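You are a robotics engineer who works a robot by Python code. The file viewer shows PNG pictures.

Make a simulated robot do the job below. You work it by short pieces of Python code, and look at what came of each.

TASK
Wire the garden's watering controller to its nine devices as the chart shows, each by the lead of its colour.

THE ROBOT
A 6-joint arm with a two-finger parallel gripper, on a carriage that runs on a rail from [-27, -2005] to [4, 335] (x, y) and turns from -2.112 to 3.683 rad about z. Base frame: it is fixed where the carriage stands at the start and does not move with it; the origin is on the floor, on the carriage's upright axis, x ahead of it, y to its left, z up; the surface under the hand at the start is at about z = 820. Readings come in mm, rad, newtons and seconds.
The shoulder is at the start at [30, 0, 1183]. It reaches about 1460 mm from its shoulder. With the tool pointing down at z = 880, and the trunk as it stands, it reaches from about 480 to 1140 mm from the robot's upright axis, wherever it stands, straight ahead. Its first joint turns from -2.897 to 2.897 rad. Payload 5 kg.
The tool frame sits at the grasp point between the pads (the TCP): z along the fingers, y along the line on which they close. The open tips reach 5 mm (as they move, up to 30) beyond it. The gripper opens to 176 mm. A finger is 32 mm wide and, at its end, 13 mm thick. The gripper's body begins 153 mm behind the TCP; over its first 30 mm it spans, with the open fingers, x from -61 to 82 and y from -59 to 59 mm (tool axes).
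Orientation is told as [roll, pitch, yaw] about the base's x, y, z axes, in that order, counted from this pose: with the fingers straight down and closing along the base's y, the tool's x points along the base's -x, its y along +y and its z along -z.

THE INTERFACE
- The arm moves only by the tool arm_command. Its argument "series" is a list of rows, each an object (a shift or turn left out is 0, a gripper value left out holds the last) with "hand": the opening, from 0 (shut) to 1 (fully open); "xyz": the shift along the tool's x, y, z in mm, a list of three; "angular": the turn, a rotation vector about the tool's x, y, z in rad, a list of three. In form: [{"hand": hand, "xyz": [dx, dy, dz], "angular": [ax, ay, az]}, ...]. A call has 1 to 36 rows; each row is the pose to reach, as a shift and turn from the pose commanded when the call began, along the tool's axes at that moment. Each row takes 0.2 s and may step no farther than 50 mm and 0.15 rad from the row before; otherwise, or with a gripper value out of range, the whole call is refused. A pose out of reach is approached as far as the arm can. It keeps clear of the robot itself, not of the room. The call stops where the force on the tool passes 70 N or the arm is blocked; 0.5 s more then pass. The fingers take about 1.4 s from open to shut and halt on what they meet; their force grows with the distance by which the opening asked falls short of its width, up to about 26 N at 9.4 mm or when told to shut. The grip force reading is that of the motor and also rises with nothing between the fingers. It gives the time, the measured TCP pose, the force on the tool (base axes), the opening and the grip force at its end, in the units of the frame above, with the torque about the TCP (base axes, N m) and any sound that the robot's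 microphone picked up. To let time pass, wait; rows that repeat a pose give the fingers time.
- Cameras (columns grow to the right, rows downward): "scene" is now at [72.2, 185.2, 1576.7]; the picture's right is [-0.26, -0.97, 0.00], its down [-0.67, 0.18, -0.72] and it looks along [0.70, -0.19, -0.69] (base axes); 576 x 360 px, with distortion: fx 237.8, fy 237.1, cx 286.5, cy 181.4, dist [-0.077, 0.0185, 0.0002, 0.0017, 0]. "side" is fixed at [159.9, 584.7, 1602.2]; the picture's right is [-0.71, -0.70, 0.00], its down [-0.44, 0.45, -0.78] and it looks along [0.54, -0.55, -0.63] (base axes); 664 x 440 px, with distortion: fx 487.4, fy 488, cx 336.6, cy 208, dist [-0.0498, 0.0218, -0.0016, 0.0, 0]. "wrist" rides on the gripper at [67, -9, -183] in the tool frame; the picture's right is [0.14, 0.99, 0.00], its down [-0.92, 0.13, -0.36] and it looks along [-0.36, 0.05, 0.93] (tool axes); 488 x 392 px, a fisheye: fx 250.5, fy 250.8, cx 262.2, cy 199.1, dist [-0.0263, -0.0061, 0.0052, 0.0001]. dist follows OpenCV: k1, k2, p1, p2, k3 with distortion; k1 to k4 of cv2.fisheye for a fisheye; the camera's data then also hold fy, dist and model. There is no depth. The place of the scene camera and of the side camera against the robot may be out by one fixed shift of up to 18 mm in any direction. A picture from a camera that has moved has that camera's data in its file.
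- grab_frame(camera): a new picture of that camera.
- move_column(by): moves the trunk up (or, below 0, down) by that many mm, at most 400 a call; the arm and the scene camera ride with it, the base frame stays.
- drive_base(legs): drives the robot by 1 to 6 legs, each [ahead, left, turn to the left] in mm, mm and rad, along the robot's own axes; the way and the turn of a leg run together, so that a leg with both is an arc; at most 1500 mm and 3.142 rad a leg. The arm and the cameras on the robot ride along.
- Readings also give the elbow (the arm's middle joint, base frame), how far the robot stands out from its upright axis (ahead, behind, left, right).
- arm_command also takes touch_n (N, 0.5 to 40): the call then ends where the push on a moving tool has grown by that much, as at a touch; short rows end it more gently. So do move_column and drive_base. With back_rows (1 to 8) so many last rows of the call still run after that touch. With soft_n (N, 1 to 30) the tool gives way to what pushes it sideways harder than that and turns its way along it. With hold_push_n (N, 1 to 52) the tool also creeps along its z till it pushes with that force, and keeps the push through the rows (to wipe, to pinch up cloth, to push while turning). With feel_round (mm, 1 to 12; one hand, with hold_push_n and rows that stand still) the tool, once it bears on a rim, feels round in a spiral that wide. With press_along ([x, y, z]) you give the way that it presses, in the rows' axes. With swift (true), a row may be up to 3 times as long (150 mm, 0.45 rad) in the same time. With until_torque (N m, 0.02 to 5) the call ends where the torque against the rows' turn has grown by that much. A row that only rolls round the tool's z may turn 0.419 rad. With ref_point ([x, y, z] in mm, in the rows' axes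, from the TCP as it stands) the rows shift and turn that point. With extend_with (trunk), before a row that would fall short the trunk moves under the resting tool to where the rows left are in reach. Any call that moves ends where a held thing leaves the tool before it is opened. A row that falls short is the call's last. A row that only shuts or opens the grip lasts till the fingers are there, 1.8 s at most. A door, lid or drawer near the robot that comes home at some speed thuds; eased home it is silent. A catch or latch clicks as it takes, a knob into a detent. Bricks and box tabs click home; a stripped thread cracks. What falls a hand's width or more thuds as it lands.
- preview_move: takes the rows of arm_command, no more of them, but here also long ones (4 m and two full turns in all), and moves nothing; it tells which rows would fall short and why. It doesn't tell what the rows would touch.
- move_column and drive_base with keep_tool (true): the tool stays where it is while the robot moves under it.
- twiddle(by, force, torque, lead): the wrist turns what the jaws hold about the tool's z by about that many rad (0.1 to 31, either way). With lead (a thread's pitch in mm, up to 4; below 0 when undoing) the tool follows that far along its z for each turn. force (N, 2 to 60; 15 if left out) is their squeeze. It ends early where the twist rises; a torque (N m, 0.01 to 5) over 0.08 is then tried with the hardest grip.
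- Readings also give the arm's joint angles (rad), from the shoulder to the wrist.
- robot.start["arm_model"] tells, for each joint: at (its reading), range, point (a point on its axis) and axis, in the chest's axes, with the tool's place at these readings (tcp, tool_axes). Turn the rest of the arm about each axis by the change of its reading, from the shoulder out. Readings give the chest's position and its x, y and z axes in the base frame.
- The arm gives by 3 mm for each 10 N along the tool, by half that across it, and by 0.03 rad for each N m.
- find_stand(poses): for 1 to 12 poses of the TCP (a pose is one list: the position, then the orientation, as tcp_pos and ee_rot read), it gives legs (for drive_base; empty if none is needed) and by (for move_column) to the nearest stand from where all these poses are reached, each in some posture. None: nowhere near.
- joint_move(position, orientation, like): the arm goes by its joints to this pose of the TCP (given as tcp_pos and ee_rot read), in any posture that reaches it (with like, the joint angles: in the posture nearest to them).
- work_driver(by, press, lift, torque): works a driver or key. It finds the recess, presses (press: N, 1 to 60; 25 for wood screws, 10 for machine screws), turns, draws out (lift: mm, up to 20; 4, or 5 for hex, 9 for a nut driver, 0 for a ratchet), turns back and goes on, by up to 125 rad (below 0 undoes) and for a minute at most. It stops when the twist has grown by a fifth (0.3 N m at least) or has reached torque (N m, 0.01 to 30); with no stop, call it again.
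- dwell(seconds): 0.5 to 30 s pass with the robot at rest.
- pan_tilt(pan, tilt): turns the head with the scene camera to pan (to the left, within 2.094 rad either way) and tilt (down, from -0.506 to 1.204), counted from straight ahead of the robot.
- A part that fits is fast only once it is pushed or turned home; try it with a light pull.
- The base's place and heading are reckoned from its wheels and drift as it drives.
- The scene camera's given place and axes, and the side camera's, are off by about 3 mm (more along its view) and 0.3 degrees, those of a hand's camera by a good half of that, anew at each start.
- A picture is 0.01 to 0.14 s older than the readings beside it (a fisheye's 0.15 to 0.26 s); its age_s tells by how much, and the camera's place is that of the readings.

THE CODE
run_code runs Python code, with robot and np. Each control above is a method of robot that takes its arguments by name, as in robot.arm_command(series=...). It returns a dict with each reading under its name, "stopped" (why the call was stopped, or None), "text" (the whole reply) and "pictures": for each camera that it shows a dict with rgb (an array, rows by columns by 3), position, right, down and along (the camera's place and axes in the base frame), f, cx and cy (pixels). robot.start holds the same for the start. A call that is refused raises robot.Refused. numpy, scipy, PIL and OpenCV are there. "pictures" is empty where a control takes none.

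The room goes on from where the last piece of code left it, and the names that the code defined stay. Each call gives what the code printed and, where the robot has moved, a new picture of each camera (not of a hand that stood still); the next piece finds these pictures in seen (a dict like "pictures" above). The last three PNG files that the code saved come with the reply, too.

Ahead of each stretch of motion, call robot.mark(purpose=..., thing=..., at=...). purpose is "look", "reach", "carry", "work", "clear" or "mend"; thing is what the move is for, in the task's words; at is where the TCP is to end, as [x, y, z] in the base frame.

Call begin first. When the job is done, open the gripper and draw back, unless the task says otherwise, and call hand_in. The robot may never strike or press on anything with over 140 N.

Request:
begin()

```text
The code runs in /workdir/runs/start0.
clock: 0.0
tcp_pos: [645.9, -482.6, 1139.8]
ee_rot: [0.0, 0.0, 0.001]
force: [0.4, 0.3, -0.2]
torque: [-0.02, -0.02, 0.03]
finger_gap: 176.2
grasp_force: 0.1
joint angles: [0.665, 0.546, 0.0, 1.656, 0.0, 0.939, -0.665]
elbow: [326.0, -231.9, 1714.9]
trunk travel left (down, up): [-150.0, 200.0]
robot x, y, heading: [-1.6, 0.5, -0.002]
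stands out: [716.0, 247.0, 566.0, 2237.0]
chest position: [-0.6, -0.2, 1182.9]
chest axes: [[1.0, 0.0, 0.0], [0.0, 1.0, 0.0], [0.0, 0.0, 1.0]]
head pan, tilt: [-0.264, 0.759]
at 0 s; pictures: scene, wrist, side
```

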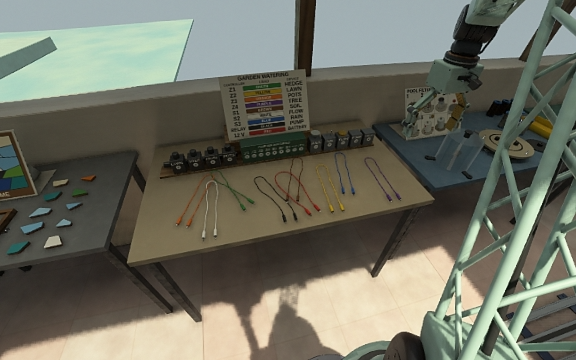

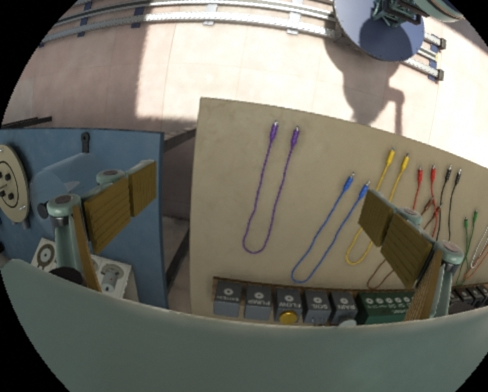

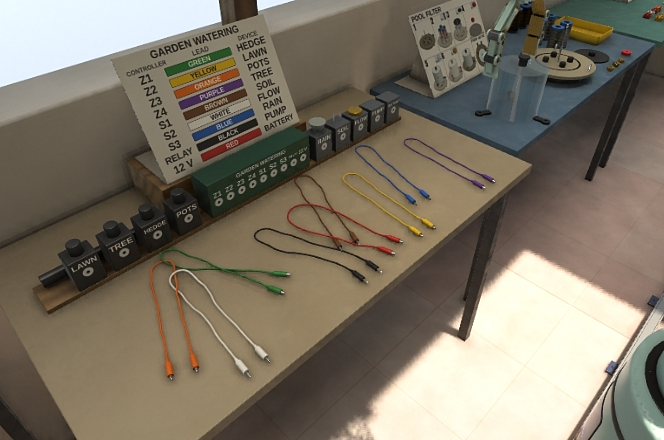

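```python
import cv2, json
from PIL import Image
st=robot.start
print({k:(v if k not in('pictures',) else None) for k,v in st.items()})
for k,p in st['pictures'].items():
    print(k,{a:(b if a!='rgb' else b.shape) for a,b in p.items()})
def save(img,name,s=2,box=None):
    im=Image.fromarray(img)
    if box: im=im.crop(box)
    im=im.resize((int(im.width*s),int(im.height*s)),Image.LANCZOS)
    im.save(name)
save(st['pictures']['side']['rgb'],'a.png',4,(20,0,420,330))
save(st['pictures']['scene']['rgb'],'b.png',5,(120,60,440,270))
save(st['pictures']['wrist']['rgb'],'c.png',3)
```

```text
{'stopped': None, 'text': 'clock: 0.0\ntcp_pos: [645.9, -482.6, 1139.8]\nee_rot: [0.0, 0.0, 0.001]\nforce: [0.4, 0.3, -0.2]\ntorque: [-0.02, -0.02, 0.03]\nfinger_gap: 176.2\ngrasp_force: 0.1\njoint angles: [0.665, 0.546, 0.0, 1.656, 0.0, 0.939, -0.665]\nelbow: [326.0, -231.9, 1714.9]\ntrunk travel left (down, up): [-150.0, 200.0]\nrobot x, y, heading: [-1.6, 0.5, -0.002]\nstands out: [716.0, 247.0, 566.0, 2237.0]\nchest position: [-0.6, -0.2, 1182.9]\nchest axes: [[1.0, 0.0, 0.0], [0.0, 1.0, 0.0], [0.0, 0.0, 1.0]]\nhead pan, tilt: [-0.264, 0.759]', 'clock': 0.0, 'tcp_pos': [645.9, -482.6, 1139.8], 'ee_rot': [0.0, 0.0, 0.001], 'force': [0.4, 0.3, -0.2], 'torque': [-0.02, -0.02, 0.03], 'finger_gap': 176.2, 'grasp_force': 0.1, 'joint angles': [0.665, 0.546, 0.0, 1.656, 0.0, 0.939, -0.665], 'elbow': [326.0, -231.9, 1714.9], 'trunk travel left (down, up)': [-150.0, 200.0], 'robot x, y, heading': [-1.6, 0.5, -0.002], 'stands out': [716.0, 247.0, 566.0, 2237.0], 'chest position': [-0.6, -0.2, 1182.9], 'chest axes': [[1.0, 0.0, 0.0], [0.0, 1.0, 0.0], [0.0, 0.0, 1.0]], 'head pan, tilt': [-0.264, 0.759], 'pictures': None, 'arm_model': {'at': [0.66514, 0.54611, 0.0, 1.65579, 0.0, 0.93951, -0.66514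], 'range': [[-2.86234, 2.86234], [-1.46608, 2.05949], [0.0, 0.0], [0.03491, 2.56563], [-2.86234, 2.86234], [-2.00713, 2.00713], [-3.00197, 3.00197]], 'point': [[30.0, 0.0, -178.0], [30.0, 0.0, 0.0], [109.6, -62.5, 166.5], [325.7, -232.0, 531.7], [442.2, -323.4, 479.2], [645.4, -482.8, 290.5], [645.4, -482.8, 220.5]], 'axis': [[0.0, 0.0, -1.0], [0.6172, 0.7868, 0.0], [0.0, 0.0, 0.0], [0.6172, 0.7868, 0.0], [0.6352, -0.4983, -0.5901], [0.6172, 0.7868, -0.0001], [0.0, -0.0001, -1.0]], 'slides': [False, False, False, False, False, False, False], 'tcp': [645.4, -482.8, -42.5], 'tool_axes': [[-1.0, 0.0, 0.0], [0.0, 1.0, -0.0001], [0.0, -0.0001, -1.0]]}}
scene {'position': array([  72.2,  185.2, 1576.7]), 'right': array([-0.2603, -0.9655,  0.    ]), 'down': array([-0.665 ,  0.1793, -0.725 ]), 'along': array([ 0.7   , -0.1888, -0.6887]), 'f': 237.8, 'cx': 286.5, 'cy': 181.4, 'fy': 237.1, 'dist': array([-0.077 ,  0.0185,  0.0002,  0.0017,  0.    ]), 'model': 'radial', 'age_s': 0.119, 'rgb': (360, 576, 3)}
wrist {'position': array([ 578.7, -493.1, 1322.5]), 'right': array([-1.387e-01,  9.903e-01,  2.000e-04]), 'down': array([0.9231, 0.1293, 0.3622]), 'along': array([ 0.3586,  0.0505, -0.9321]), 'f': 250.5, 'cx': 262.2, 'cy': 199.1, 'fy': 250.8, 'dist': array([-0.0263, -0.0061,  0.0052,  0.0001]), 'model': 'fisheye', 'age_s': 0.251, 'rgb': (392, 488, 3)}
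side {'position': array([ 159.9,  584.7, 1602.2]), 'right': array([-0.7135, -0.7006,  0.    ]), 'down': array([-0.4426,  0.4507, -0.7752]), 'along': array([ 0.5431, -0.5531, -0.6317]), 'f': 487.4, 'cx': 336.6, 'cy': 208.0, 'fy': 488.0, 'dist': array([-0.0498,  0.0218, -0.0016,  0.    ,  0.    ]), 'model': 'radial', 'age_s': 0.088, 'rgb': (440, 664, 3)}
at 0 s; pictures: a.png, b.png, c.png
```

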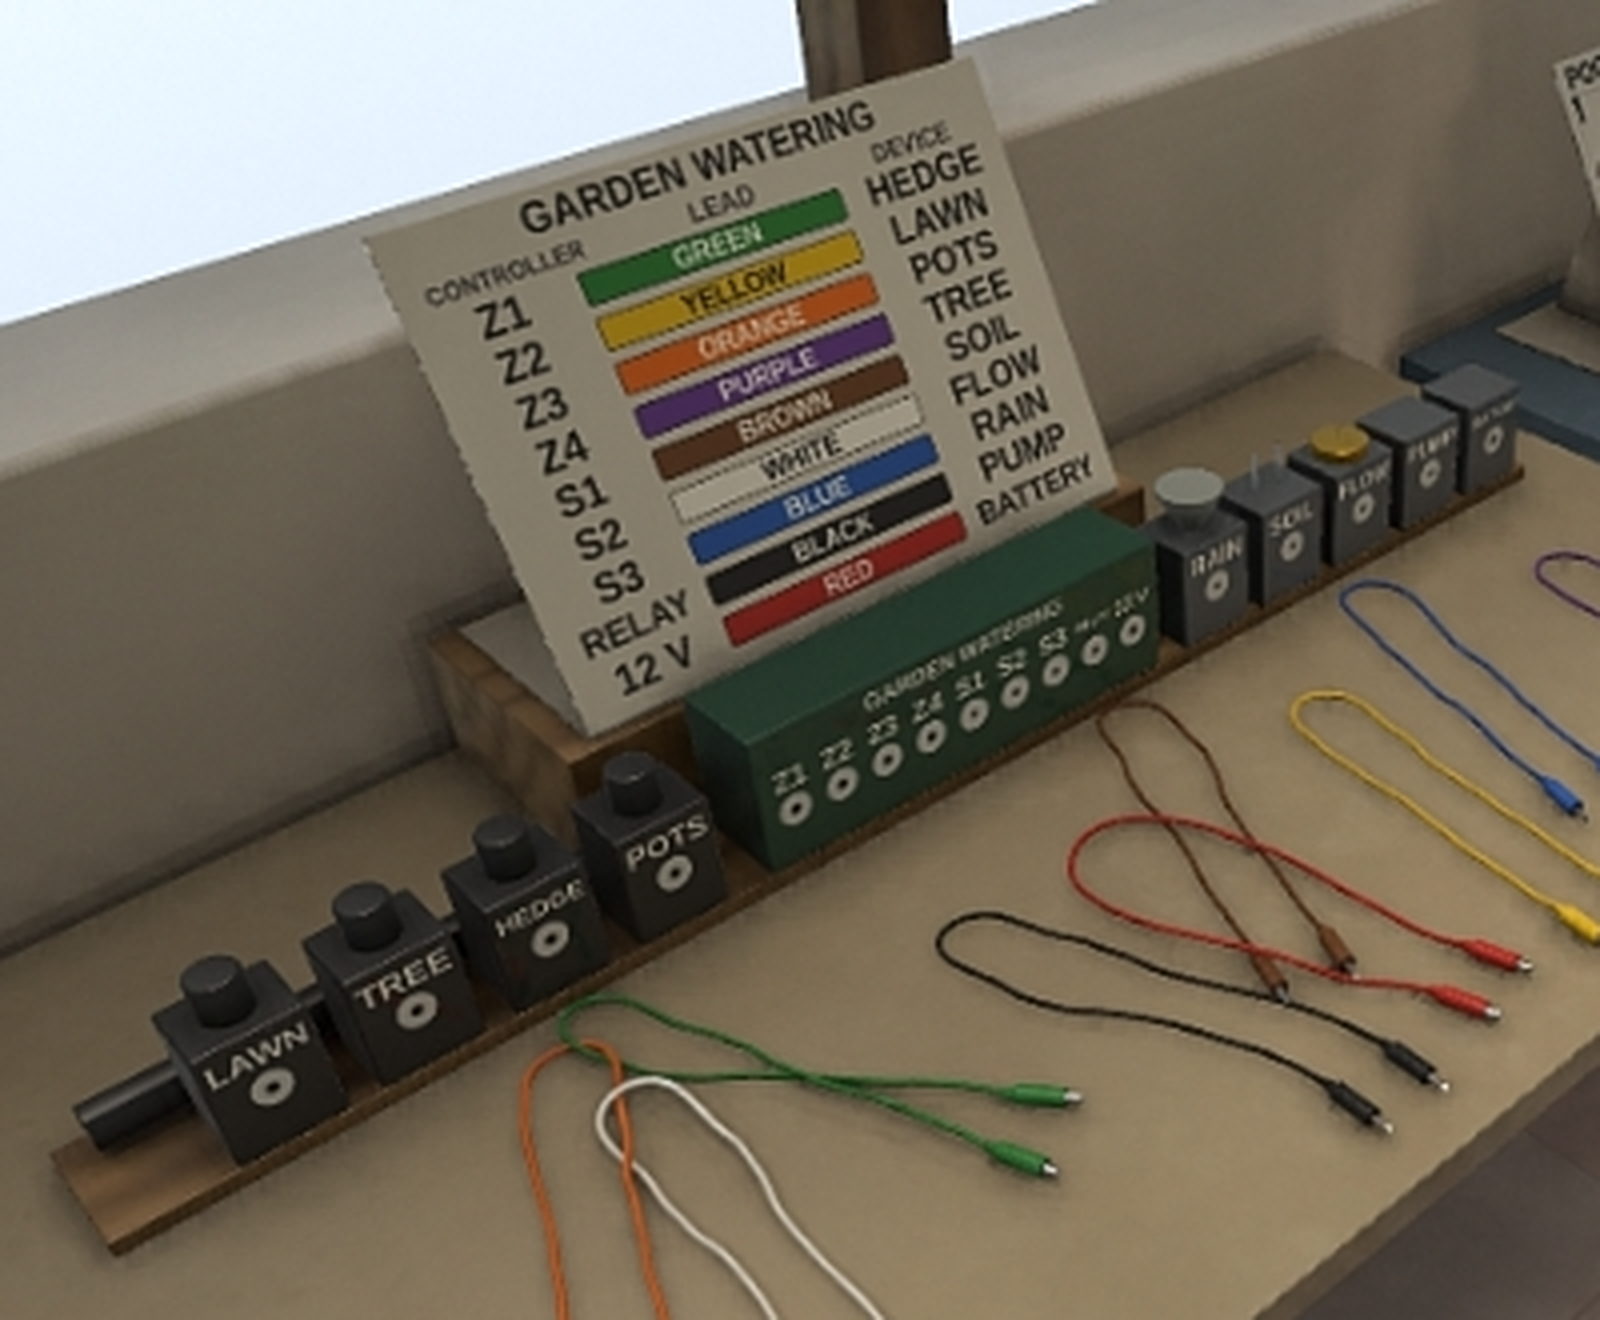

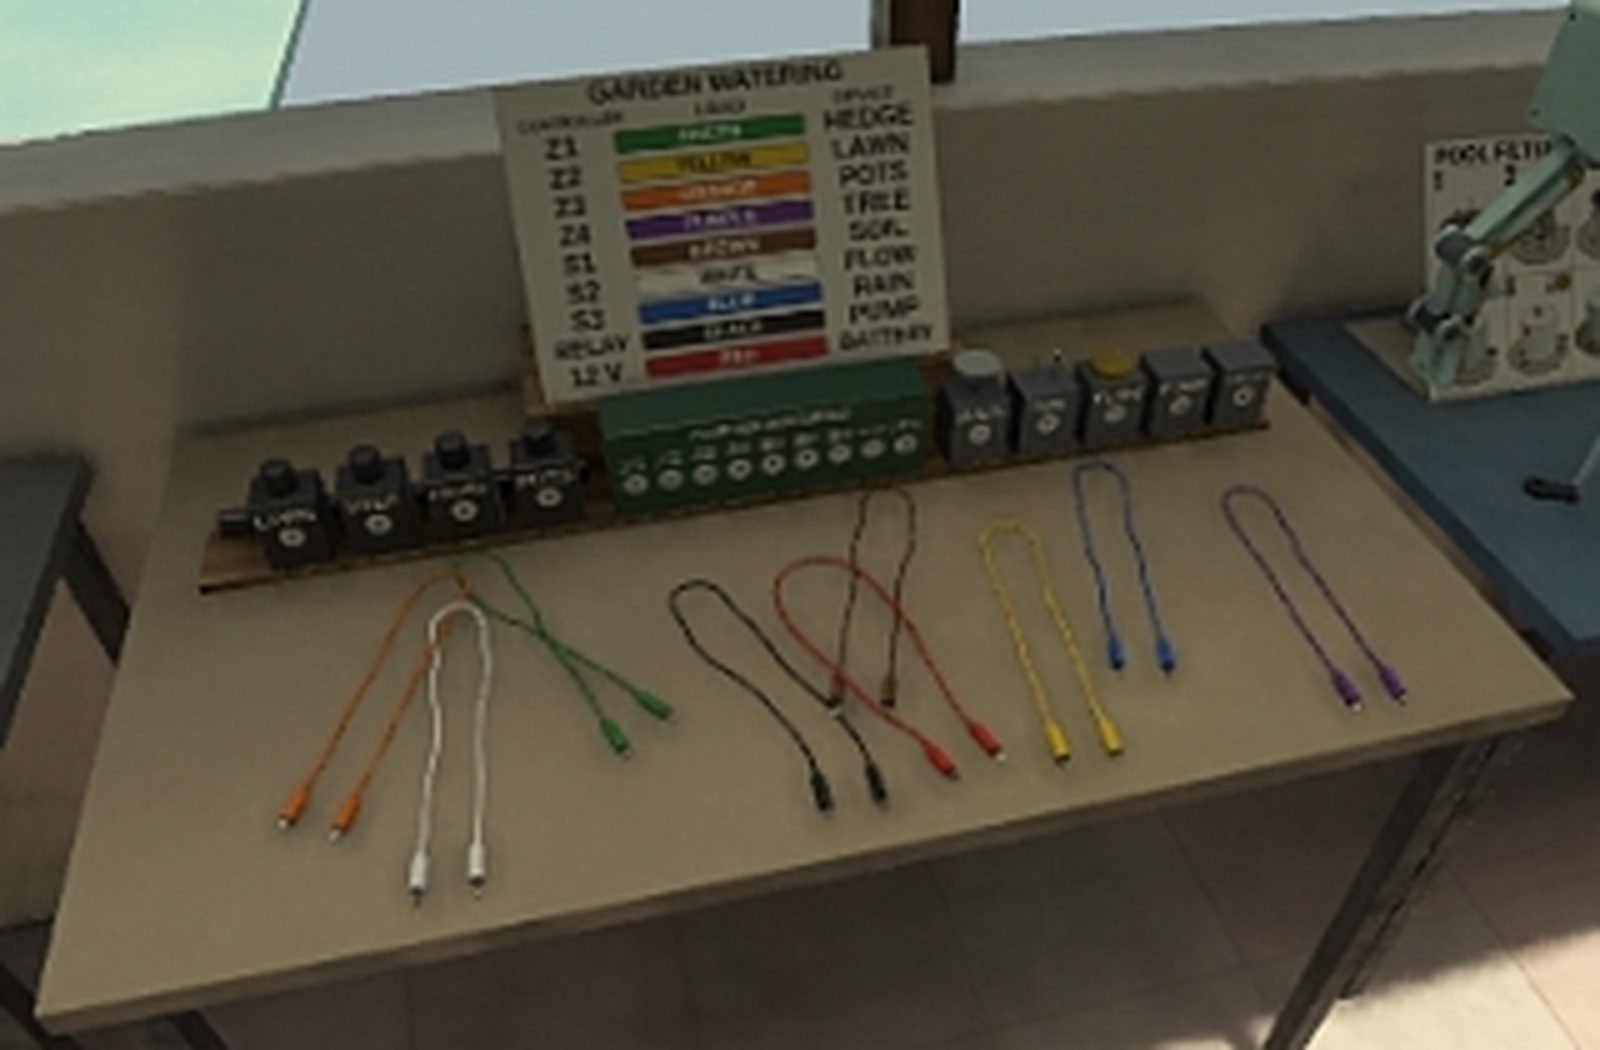

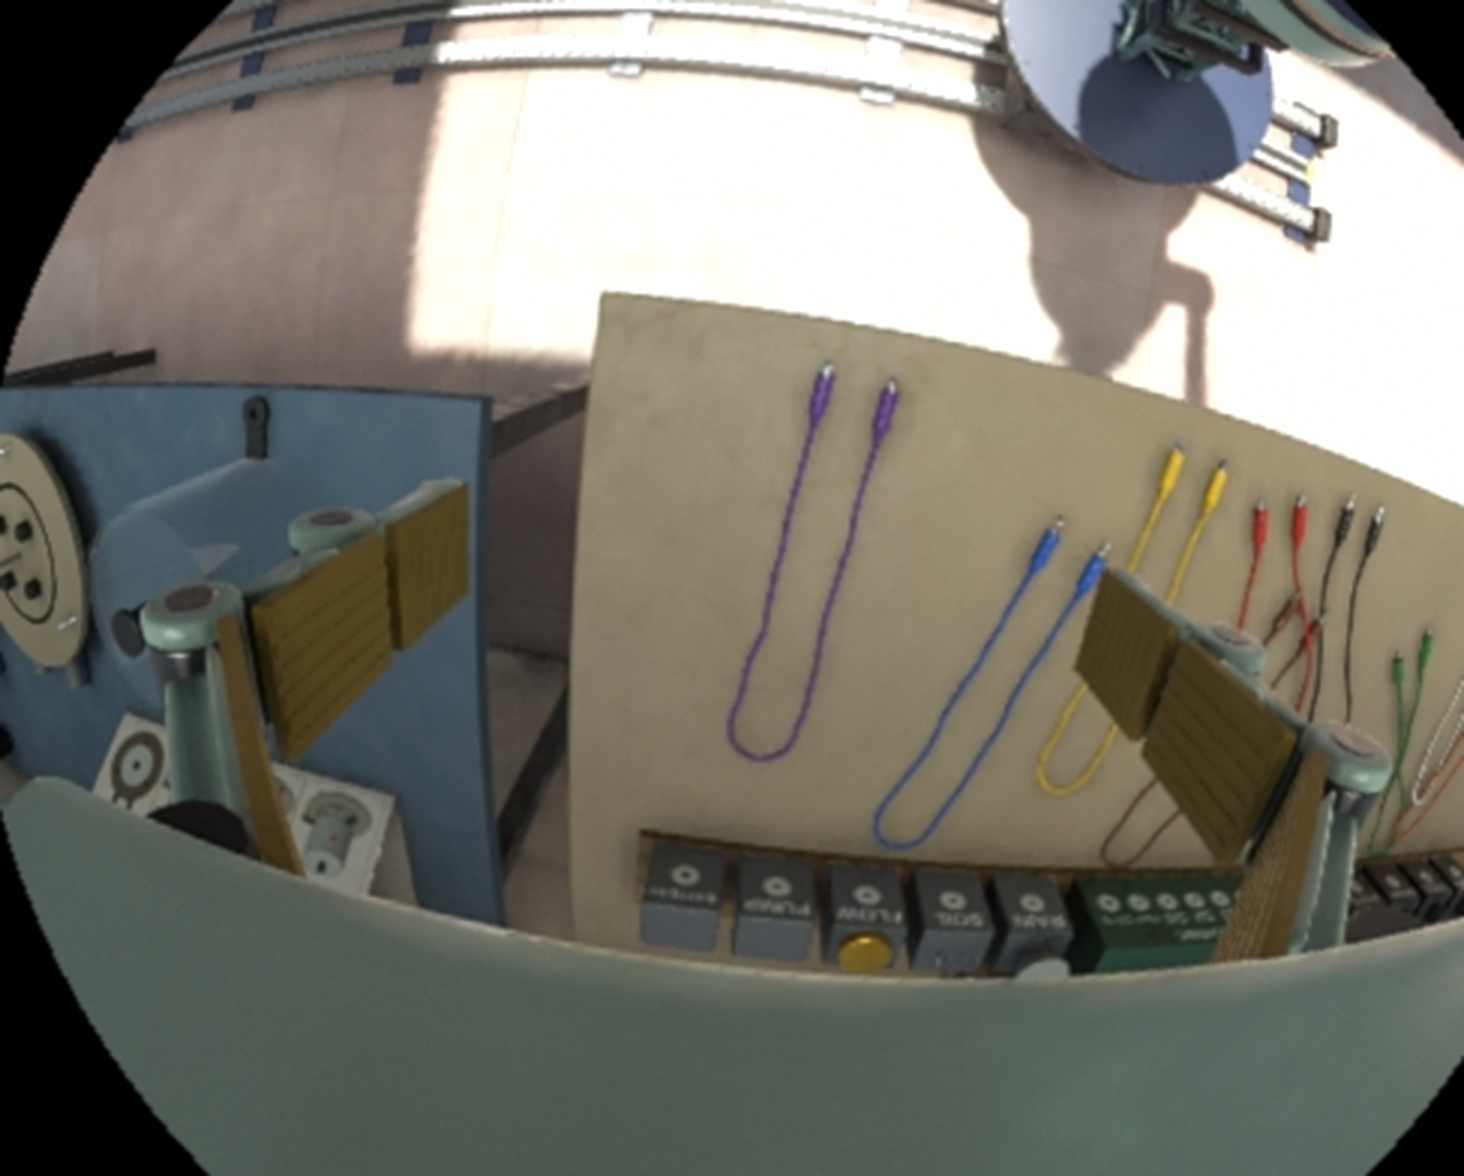

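```python
from scipy.spatial.transform import Rotation as Rot
from scipy.optimize import least_squares
def camR(c): return np.array([c['right'],c['down'],c['along']],float)
def proj(c,P):
    P=np.atleast_2d(np.array(P,float)); Q=(P-c['position'])@camR(c).T
    d=c['dist']
    if c['model']=='fisheye':
        r=np.hypot(Q[:,0],Q[:,1]); th=np.arctan2(r,Q[:,2])
        td=th*(1+d[0]*th**2+d[1]*th**4+d[2]*th**6+d[3]*th**8)
        s=td/np.maximum(r,1e-9); x=Q[:,0]*s; y=Q[:,1]*s
    else:
        a=Q[:,0]/Q[:,2]; b=Q[:,1]/Q[:,2]; r2=a*a+b*b
        k=1+d[0]*r2+d[1]*r2**2+d[4]*r2**3
        x=a*k+2*d[2]*a*b+d[3]*(r2+2*a*a); y=b*k+d[2]*(r2+2*b*b)+2*d[3]*a*b
    return np.stack([c['f']*x+c['cx'],c['fy']*y+c['cy']],1)
def ray(c,uv):
    uv=np.atleast_2d(np.array(uv,float)); d=np.array(c['dist'],float)
    K=np.array([[c['f'],0,c['cx']],[0,c['fy'],c['cy']],[0,0,1]])
    if c['model']=='fisheye':
        x=(uv[:,0]-c['cx'])/c['f']; y=(uv[:,1]-c['cy'])/c['fy']; td=np.hypot(x,y); th=td.copy()
        for i in range(20): th=td/(1+d[0]*th**2+d[1]*th**4+d[2]*th**6+d[3]*th**8)
        s=np.sin(th)/np.maximum(td,1e-9); q=np.stack([x*s,y*s,np.cos(th)],1)
    else:
        n=cv2.undistortPointsIter(uv.reshape(-1,1,2),K,d,None,None,(3,50,1e-9)).reshape(-1,2)
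        q=np.c_[n,np.ones(len(n))]
    v=q@camR(c); return v/np.linalg.norm(v,axis=1,keepdims=True)
def onz(c,uv,z):
    v=ray(c,uv); t=(z-c['position'][2])/v[:,2]; return c['position']+v*t[:,None]
def tri(obs):
    A=np.zeros((3,3)); b=np.zeros(3)
    for c,uv in obs:
        v=ray(c,uv)[0]; M=np.eye(3)-np.outer(v,v); A+=M; b+=M@c['position']
    P=np.linalg.solve(A,b); return P,[np.round(proj(c,P)[0]-uv,2) for c,uv in obs]
def grab(name,n=6):
    ims=[]
    for i in range(n):
        r=robot.grab_frame(camera=name); p=r['pictures'][name]; ims.append(p['rgb'].astype(np.float32))
    p=dict(p); p['rgb']=np.clip(np.mean(ims,0)+.5,0,255).astype(np.uint8); p['f32']=np.mean(ims,0); p['sd']=float(np.std(ims,0).mean()); return p
def ortho(c,x0,x1,y0,y1,z,s=2):
    # top view: up = +x, left = +y
    xs=np.arange(x1,x0,-1/s); ys=np.arange(y1,y0,-1/s)
    X,Y=np.meshgrid(xs,ys,indexing='ij'); P=np.stack([X.ravel(),Y.ravel(),np.full(X.size,z)],1)
    uv=proj(c,P).astype(np.float32).reshape(X.shape+(2,))
    return cv2.remap(c['rgb'],uv[...,0],uv[...,1],cv2.INTER_CUBIC)
S0=grab('side',10); C0=grab('scene',10); W0=grab('wrist',10)
print(S0['sd'],C0['sd'],W0['sd'])
def gam(im,g=0.7): return (255*(im/255.)**g).astype(np.uint8)
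Image.fromarray(gam(ortho(S0,380,1150,-650,750,826,1.1))).save('a.png')
Image.fromarray(gam(ortho(C0,380,1150,-650,750,826,1.1))).save('b.png')
Image.fromarray(gam(ortho(W0,380,1150,-650,750,826,1.1))).save('c.png')
print(robot.grab_frame(camera='side')['text'])
```

```text
0.7323172092437744 0.7063060998916626 6.119244575500488
taken
at 0 s; pictures: a.png, b.png, c.png
```

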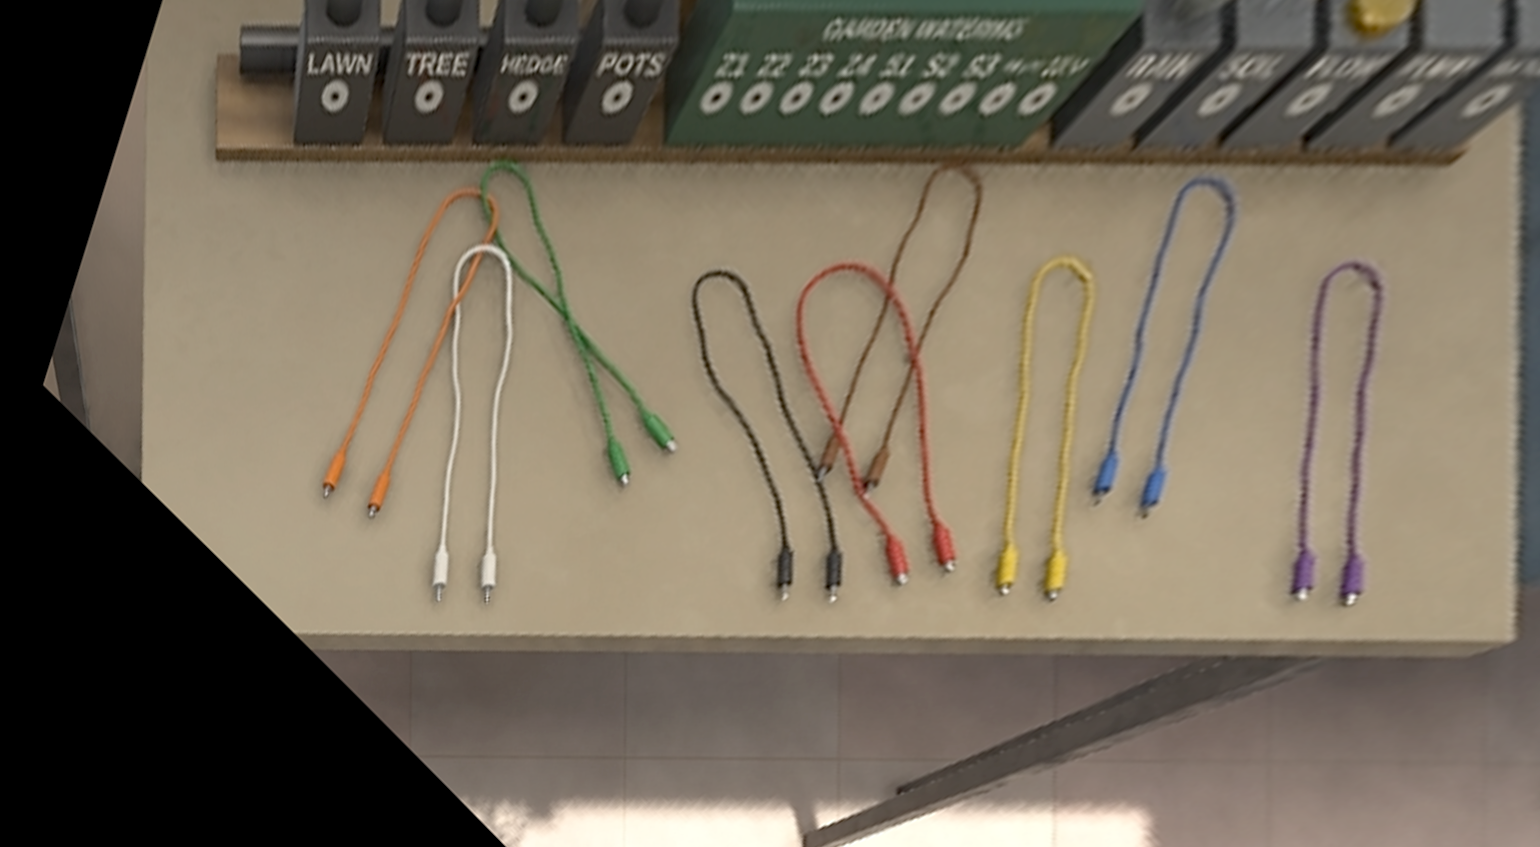

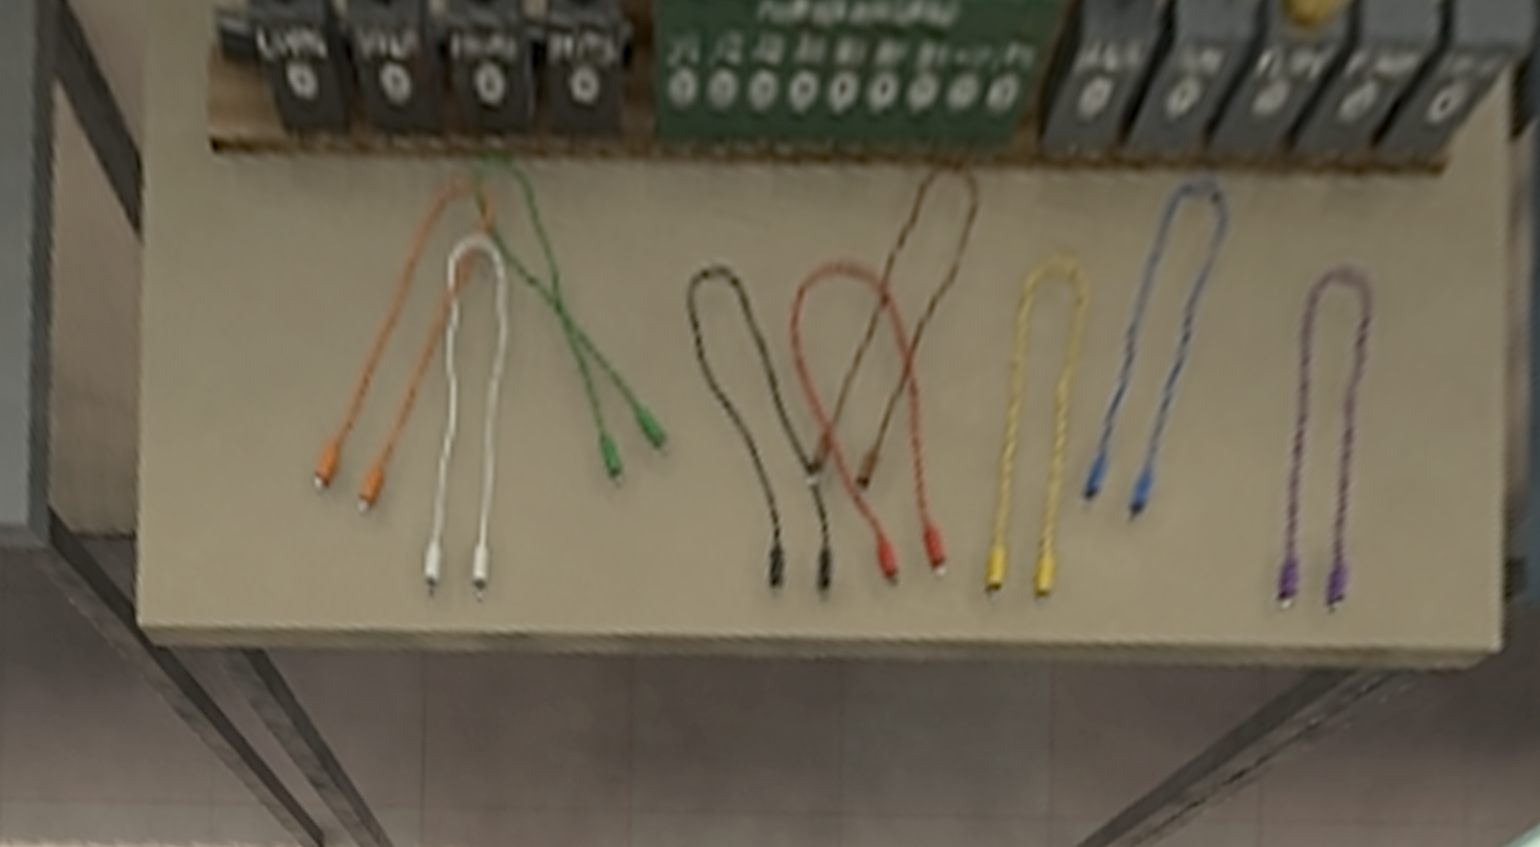

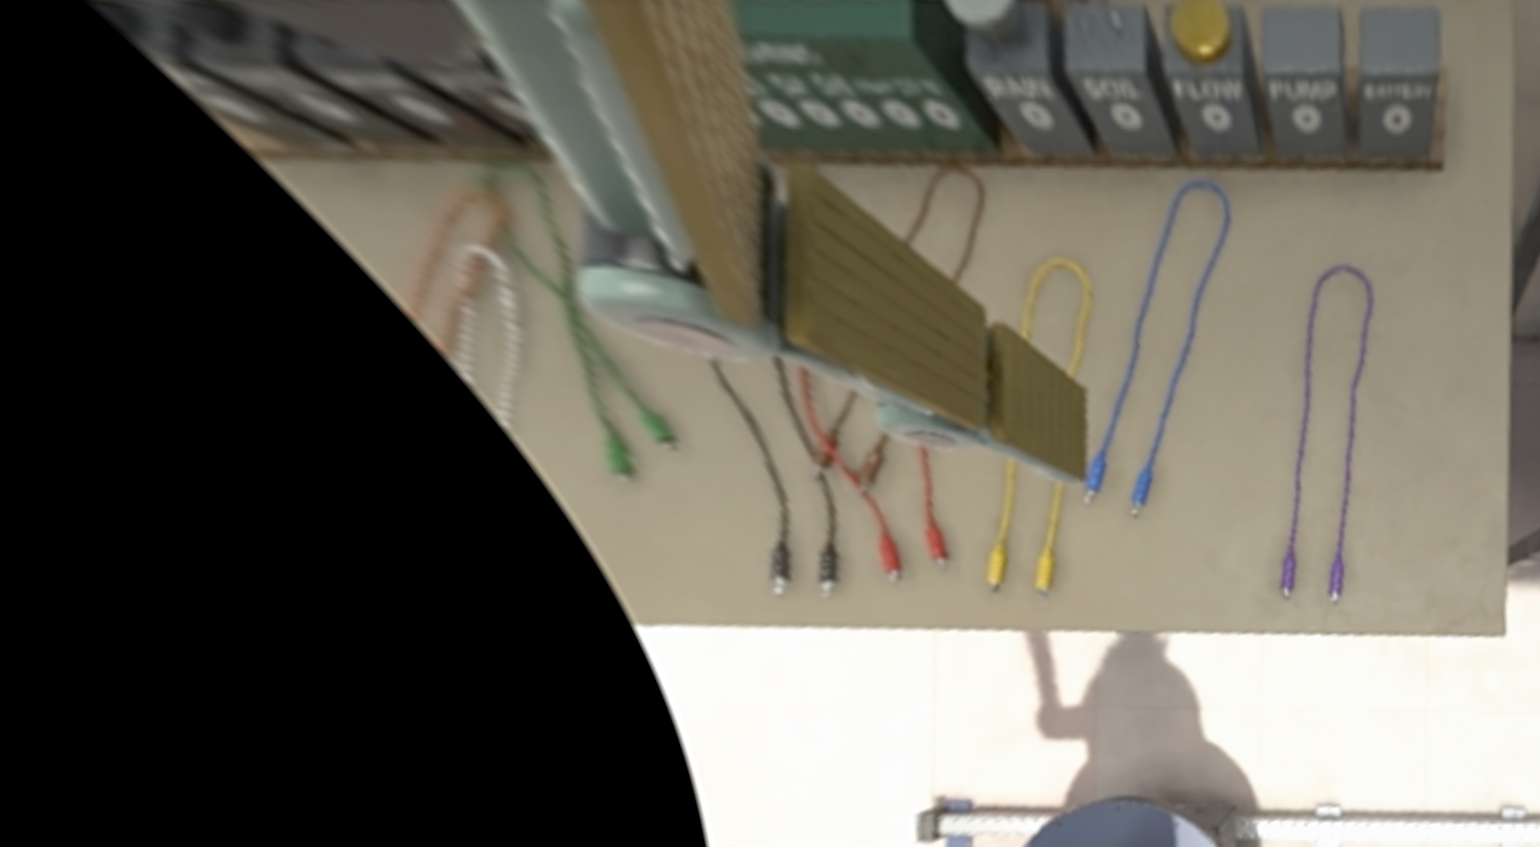

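```python
def face(c,x,y0,y1,z0,z1,s=2):
    zs=np.arange(z1,z0,-1/s); ys=np.arange(y1,y0,-1/s)
    Z,Y=np.meshgrid(zs,ys,indexing='ij'); P=np.stack([np.full(Z.size,x),Y.ravel(),Z.ravel()],1)
    uv=proj(c,P).astype(np.float32).reshape(Z.shape+(2,))
    return cv2.remap(c['rgb'],uv[...,0],uv[...,1],cv2.INTER_CUBIC)
ims=[gam(face(c,1012,-620,580,790,960,1.5)) for c in (S0,C0,W0)]
Image.fromarray(np.vstack(ims)).save('a.png')
save(gam(S0['rgb']),'b.png',10,(150,330,290,400))
save(gam(W0['rgb']),'c.png',8,(200,250,420,335))
```

```text
at 0 s; pictures: a.png, b.png, c.png
```

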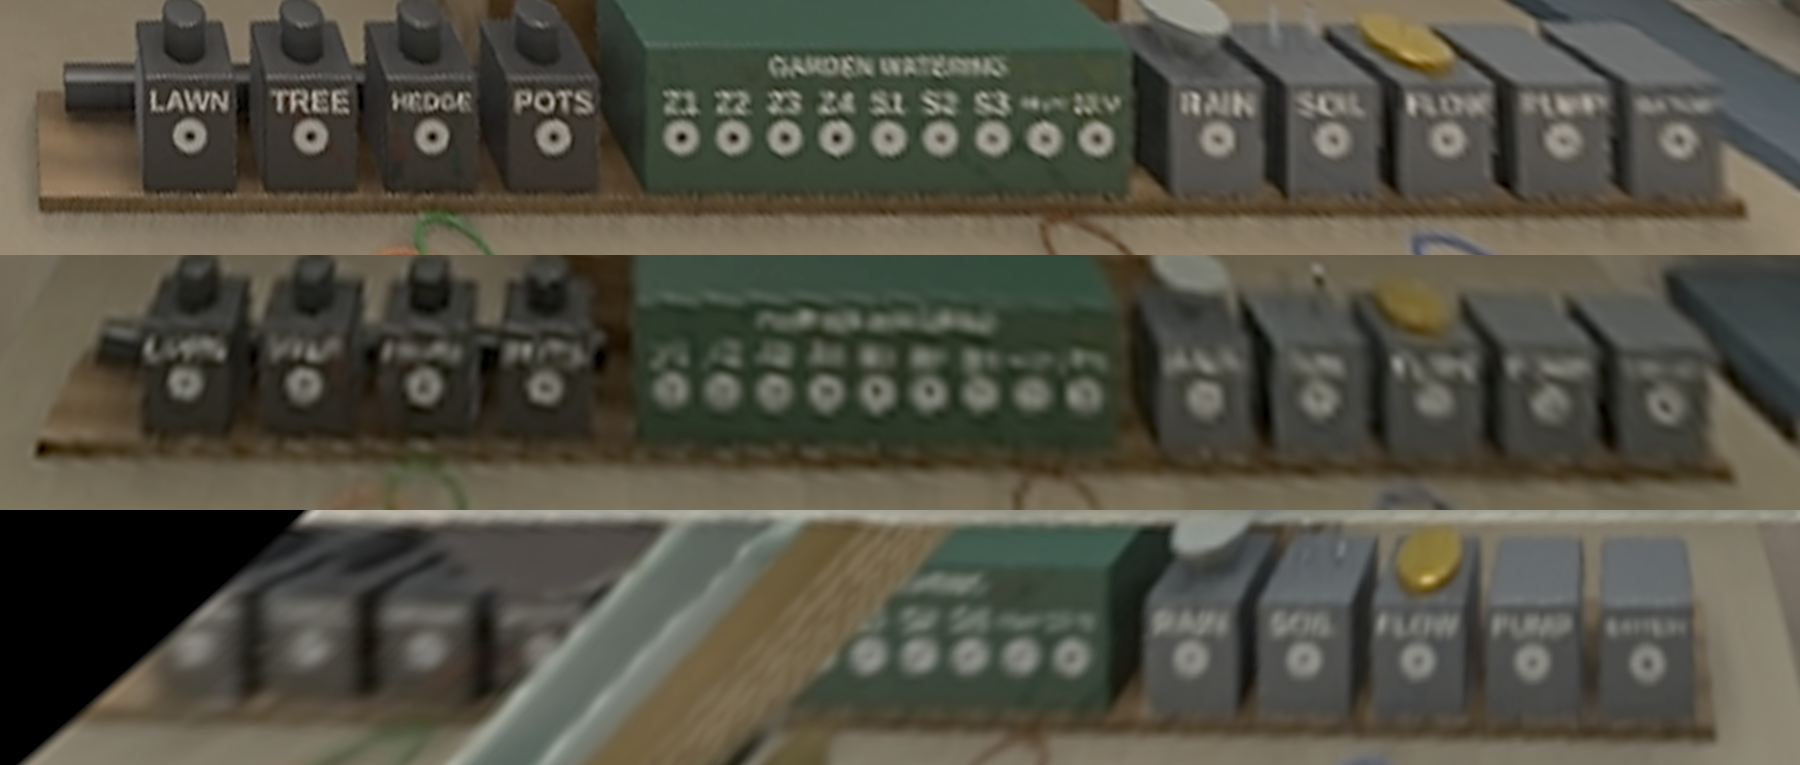

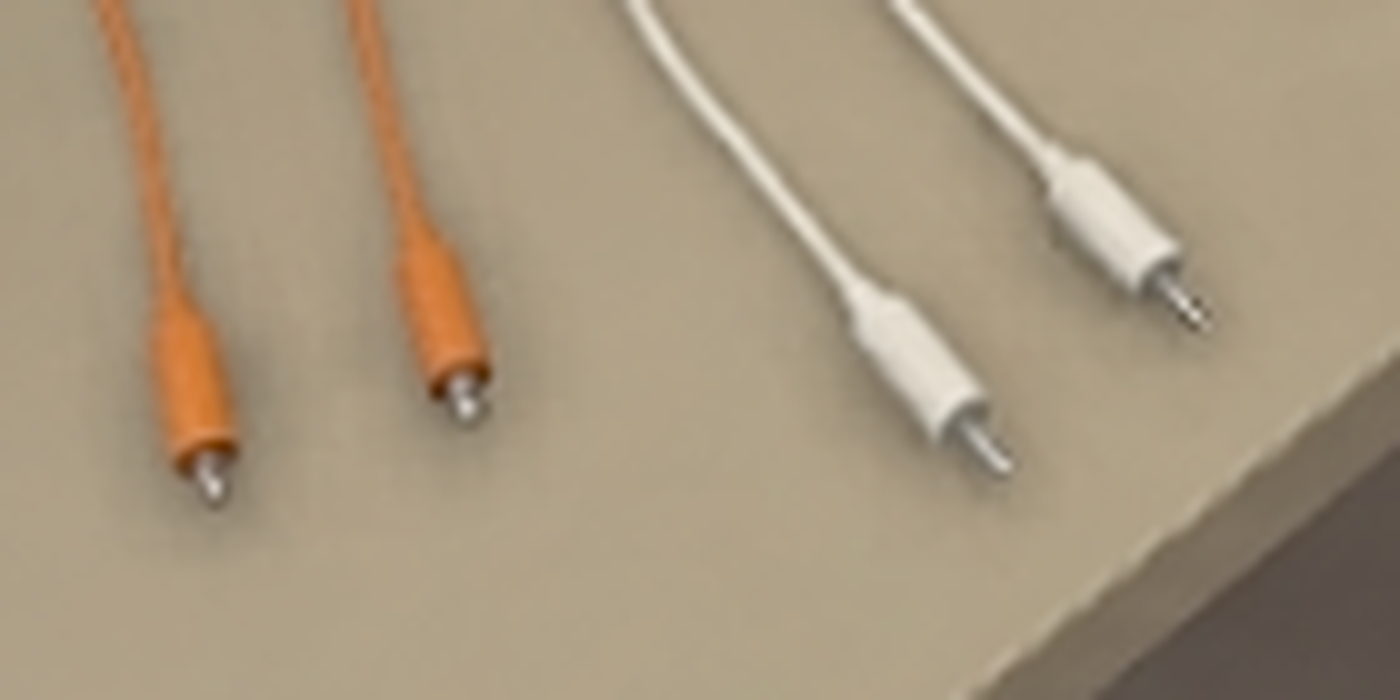

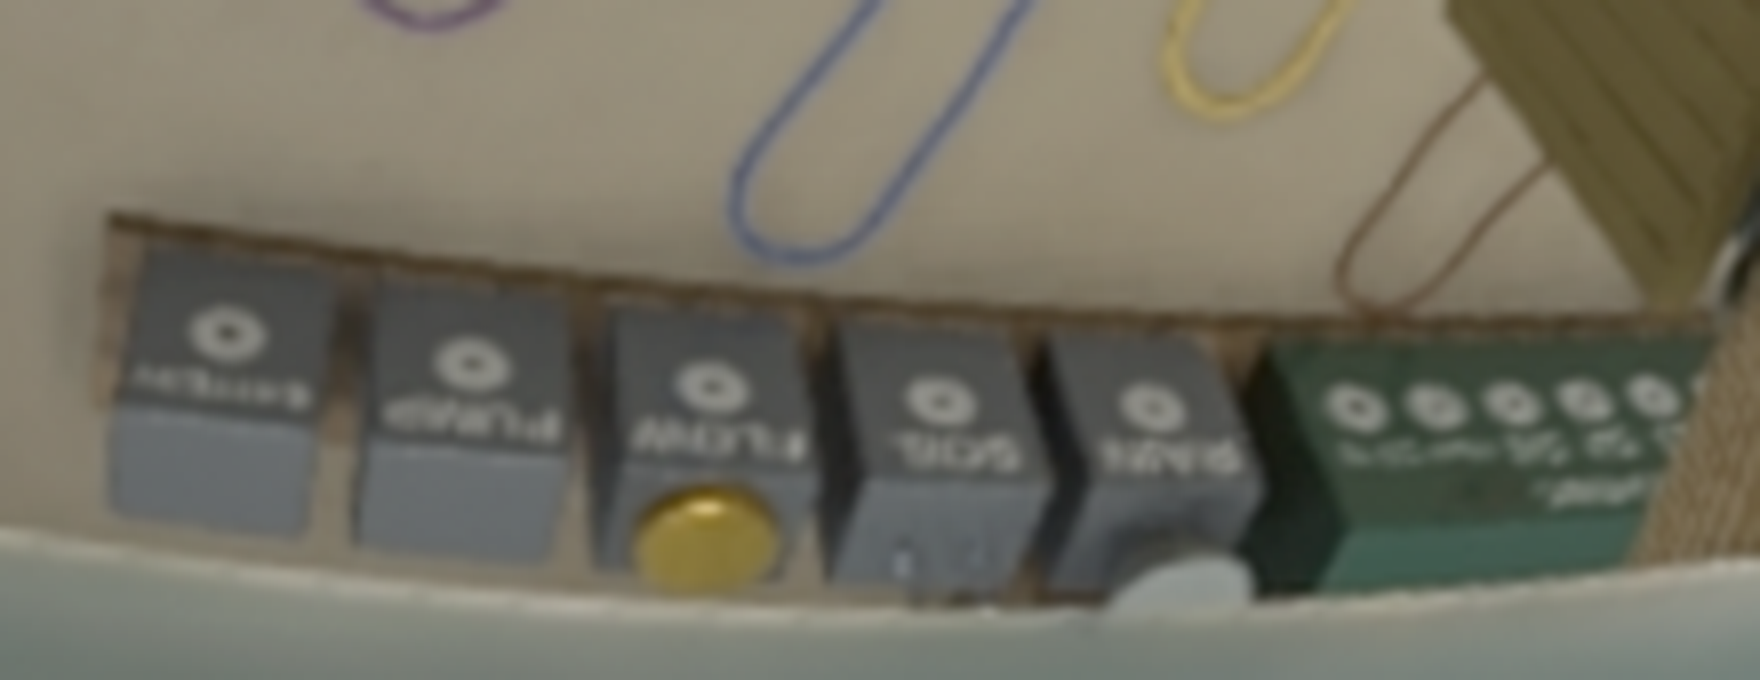

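```python
from scipy import ndimage as ndi
names=['LAWN','TREE','HEDGE','POTS','Z1','Z2','Z3','Z4','S1','S2','S3','RELAY','12V','RAIN','SOIL','FLOW','PUMP','BATTERY']
def img(c): return c['f32'] if 'f32' in c else c['rgb'].astype(np.float32)
def ringfit(c,P,R=11.0,r0=3.0,search=5,mask=None,ret=False):
    # fit ring (bright annulus on dark face) in the plane x=P[0]; works in image pixels
    P=np.array(P,float); uv=proj(c,P)[0]
    ext=proj(c,[P+[0,a,b] for a in(-R-4-search,R+4+search) for b in(-R-4-search,R+4+search)])
    u0,v0=np.floor(ext.min(0)).astype(int); u1,v1=np.ceil(ext.max(0)).astype(int)
    H,Wd=c['rgb'].shape[:2]; u0=max(u0,0);v0=max(v0,0);u1=min(u1,Wd-1);v1=min(v1,H-1)
    U,V=np.meshgrid(np.arange(u0,u1+1),np.arange(v0,v1+1)); g=img(c)[v0:v1+1,u0:u1+1].mean(2)
    ss=4; o=(np.arange(ss)+.5)/ss-.5
    Us=(np.arange(u0,u1+1)[:,None]+o).ravel(); Vs=(np.arange(v0,v1+1)[:,None]+o).ravel()
    UU,VV=np.meshgrid(Us,Vs); d=ray(c,np.c_[UU.ravel(),VV.ravel()]); t=(P[0]-c['position'][0])/d[:,0]
    Q=(c['position']+d*t[:,None]).reshape(UU.shape+(3,)); Y=Q[...,1]-P[1]; Z=Q[...,2]-P[2]
    Yc=Y.reshape(len(V),ss,-1,ss).mean((1,3)); Zc=Z.reshape(len(V),ss,-1,ss).mean((1,3))
    def model(p):
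        r=np.hypot(Y-p[0],Z-p[1]); m=np.clip((p[2]-r)/.6+.5,0,1)-np.clip((p[3]-r)/.6+.5,0,1)
        m=ndi.gaussian_filter(m,abs(p[4])*ss); return m.reshape(len(V),ss,-1,ss).mean((1,3))
    def res(p,w):
        m=model(p); A=np.c_[m[w],np.ones(w.sum())]; k=np.linalg.lstsq(A,g[w],rcond=None)[0]
        if k[0]<0: return g[w]-g[w].mean()
        return A@k-g[w]
    ok=np.ones_like(g,bool) if mask is None else mask[v0:v1+1,u0:u1+1]
    best=None
    for a in np.arange(-search,search+.1,2.5):
        for b in np.arange(-search,search+.1,2.5):
            w=(np.hypot(Yc-a,Zc-b)<R+3)&ok
            if w.sum()<10: continue
            e=res([a,b,R,r0,.5],w).std()/g[w].std()
            if best is None or e<best[0]: best=(e,a,b)
    p=np.array([best[1],best[2],R,r0,.5])
    for it in range(2):
        w=(np.hypot(Yc-p[0],Zc-p[1])<R+3)&ok
        s=least_squares(res,p,args=(w,),diff_step=None,x_scale=[1,1,1,1,.3],loss='soft_l1',f_scale=6); p=s.x
    Pn=P+[0,p[0],p[1]]
    return proj(c,Pn)[0],Pn,p,s.fun.std()/g[w].std()
cols={'side':[190,311,432,553,681,733,785,837,889,941,993,1045,1097,1217,1332,1447,1562,1679],
'scene':[184,303,424,545,670,721,773,825,877,929,981,1032,1084,1205,1319,1435,1551,1665],
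'wrist':[None]*9+[918,969,1020,1071,1191,1304,1418,1532,1647]}
cols['wrist'][8]=868
rows={'side':np.linspace(136,141,18),'scene':np.linspace(383,405,18)-255,'wrist':np.linspace(649,664,18)-510}
OBS0={}
for k,c in (('side',S0),('scene',C0),('wrist',W0)):
    for i,n in enumerate(names):
        if cols[k][i] is None: continue
        uv,Pn,p,e=ringfit(c,[1012,580-cols[k][i]/1.5,960-rows[k][i]/1.5],search=2.5)
        OBS0[k,n]=uv; print(k,n,np.round(uv,2),np.round(Pn,1),np.round(p[2:],2),round(e,2))
save(gam(S0['rgb']),'a.png',12,(135,235,265,315))
save(gam(S0['rgb']),'b.png',10,(245,165,415,295))
```

```text
side LAWN [ 87.69 271.34] [1012.   453.8  869.7] [11.03  3.72  0.21] 0.14
side TREE [123.8  252.11] [1012.   373.   869.4] [11.15  3.74  0.3 ] 0.12
side HEDGE [157.22 234.3 ] [1012.   292.1  869.2] [11.07  3.94  0.3 ] 0.16
side POTS [188.24 217.76] [1012.   211.2  869. ] [11.28  3.63 -0.16] 0.15
side Z1 [218.56 201.69] [1012.   126.   868.6] [10.98  4.05 -0.25] 0.18
side Z2 [230.18 195.46] [1012.    91.4  868.6] [11.16  3.89 -0.  ] 0.19
side Z3 [241.45 189.49] [1012.    57.   868.5] [11.11  3.87  0.2 ] 0.11
side Z4 [252.44 183.65] [1012.    22.3  868.4] [11.37  3.83 -0.2 ] 0.19
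side S1 [263.1  178.05] [1012.   -12.3  868.1] [11.14  2.92  0.24] 0.15
side S2 [273.4  172.56] [1012.   -46.8  868.1] [11.09  3.16  0.29] 0.15
side S3 [283.51 167.21] [1012.   -81.6  868. ] [11.11  3.02  0.26] 0.15
side RELAY [293.29 162.04] [1012.  -116.3  867.9] [10.98  3.21 -0.12] 0.21
side 12V [302.73 157.07] [1012.  -150.8  867.7] [11.29  3.68  0.22] 0.14
side RAIN [323.82 145.85] [1012.  -231.5  867.6] [11.16  3.34  0.29] 0.18
side SOIL [342.6  136.01] [1012.  -308.1  867.1] [11.4   3.21  0.27] 0.19
side FLOW [360.37 126.55] [1012.  -385.1  867.2] [11.19  3.44  0.19] 0.16
side PUMP [377.03 117.84] [1012.  -461.7  866.7] [11.15  3.13 -0.28] 0.24
side BATTERY [392.9  109.42] [1012.  -539.   866.6] [1.108e+01 4.070e+00 1.000e-02] 0.16
scene LAWN [177.95 166.95] [1012.   456.7  875.1] [10.78  3.56  0.4 ] 0.17
scene TREE [195.28 164.27] [1012.   377.2  873.9] [11.05  3.62  0.08] 0.18
scene HEDGE [212.43 161.59] [1012.   297.2  872.8] [11.98  3.43 -0.27] 0.14
scene POTS [229.36 158.87] [1012.   216.6  872.4] [11.72  3.12  0.27] 0.21
scene Z1 [246.78 156.3 ] [1012.   132.3  870.7] [ 1.067e+01  2.760e+00 -1.000e-02] 0.22
scene Z2 [253.73 155.23] [1012.    98.   870.4] [10.89 -1.02 -0.03] 0.34
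scene Z3 [260.61 154.3 ] [1012.    63.9  869.2] [11.51 -0.26  0.06] 0.36
scene Z4 [267.47 153.28] [1012.    29.5  868.7] [11.38  3.86 -0.02] 0.21
scene S1 [274.22 152.21] [1012.    -4.8  868.6] [11.16  3.26 -0.03] 0.31
scene S2 [280.93 151.19] [1012.   -39.2  868.3] [10.69  3.88  0.25] 0.26
scene S3 [287.56 150.25] [1012.   -73.6  867.5] [9.76 3.75 0.33] 0.17
scene RELAY [294.15 149.18] [1012.  -108.2  867.7] [11.19  2.42  0.44] 0.24
scene 12V [300.66 148.27] [1012.  -142.8  866.9] [11.15  2.86  0.23] 0.35
scene RAIN [315.5  146.26] [1012.  -223.2  864.8] [11.49  2.46  0.09] 0.18
scene SOIL [329.24 144.2 ] [1012.  -299.8  864.1] [ 9.59  3.8  -0.02] 0.3
scene FLOW [342.57 142.25] [1012.  -376.2  863.3] [10.19  3.38  0.34] 0.23
scene PUMP [355.57 140.47] [1012.  -453.2  861.8] [10.53  6.75  0.66] 0.43
scene BATTERY [368.21 138.7 ] [1012.  -530.3  860.5] [1.286e+01 3.920e+00 1.000e-02] 0.23
wrist S1 [406.25 299.11] [1012.     1.2  863.7] [11.11  2.79  0.69] 0.14
wrist S2 [397.7  299.65] [1012.   -32.7  863.6] [11.34  3.57  0.84] 0.16
wrist S3 [388.67 300.06] [1012.   -66.6  863.3] [10.74  3.33  0.74] 0.17
wrist RELAY [379.14 300.41] [1012.  -100.5  863.1] [11.49  2.85  0.81] 0.15
wrist 12V [369.13 300.54] [1012.  -134.2  862.4] [11.27  3.22  0.57] 0.18
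wrist RAIN [343.75 300.59] [1012.  -213.6  861.8] [11.34  2.91  0.68] 0.1
wrist SOIL [317.22 299.75] [1012.  -289.1  860.8] [11.23  3.04  0.62] 0.13
wrist FLOW [288.68 297.99] [1012.  -364.9  859.9] [11.07  3.24  0.63] 0.11
wrist PUMP [258.66 295.15] [1012.  -441.2  858.9] [11.34  3.3   0.69] 0.15
wrist BATTERY [228.05 291.29] [1012.  -517.9  858.2] [11.2   4.69  0.79] 0.17
at 0 s; pictures: a.png, b.png
```

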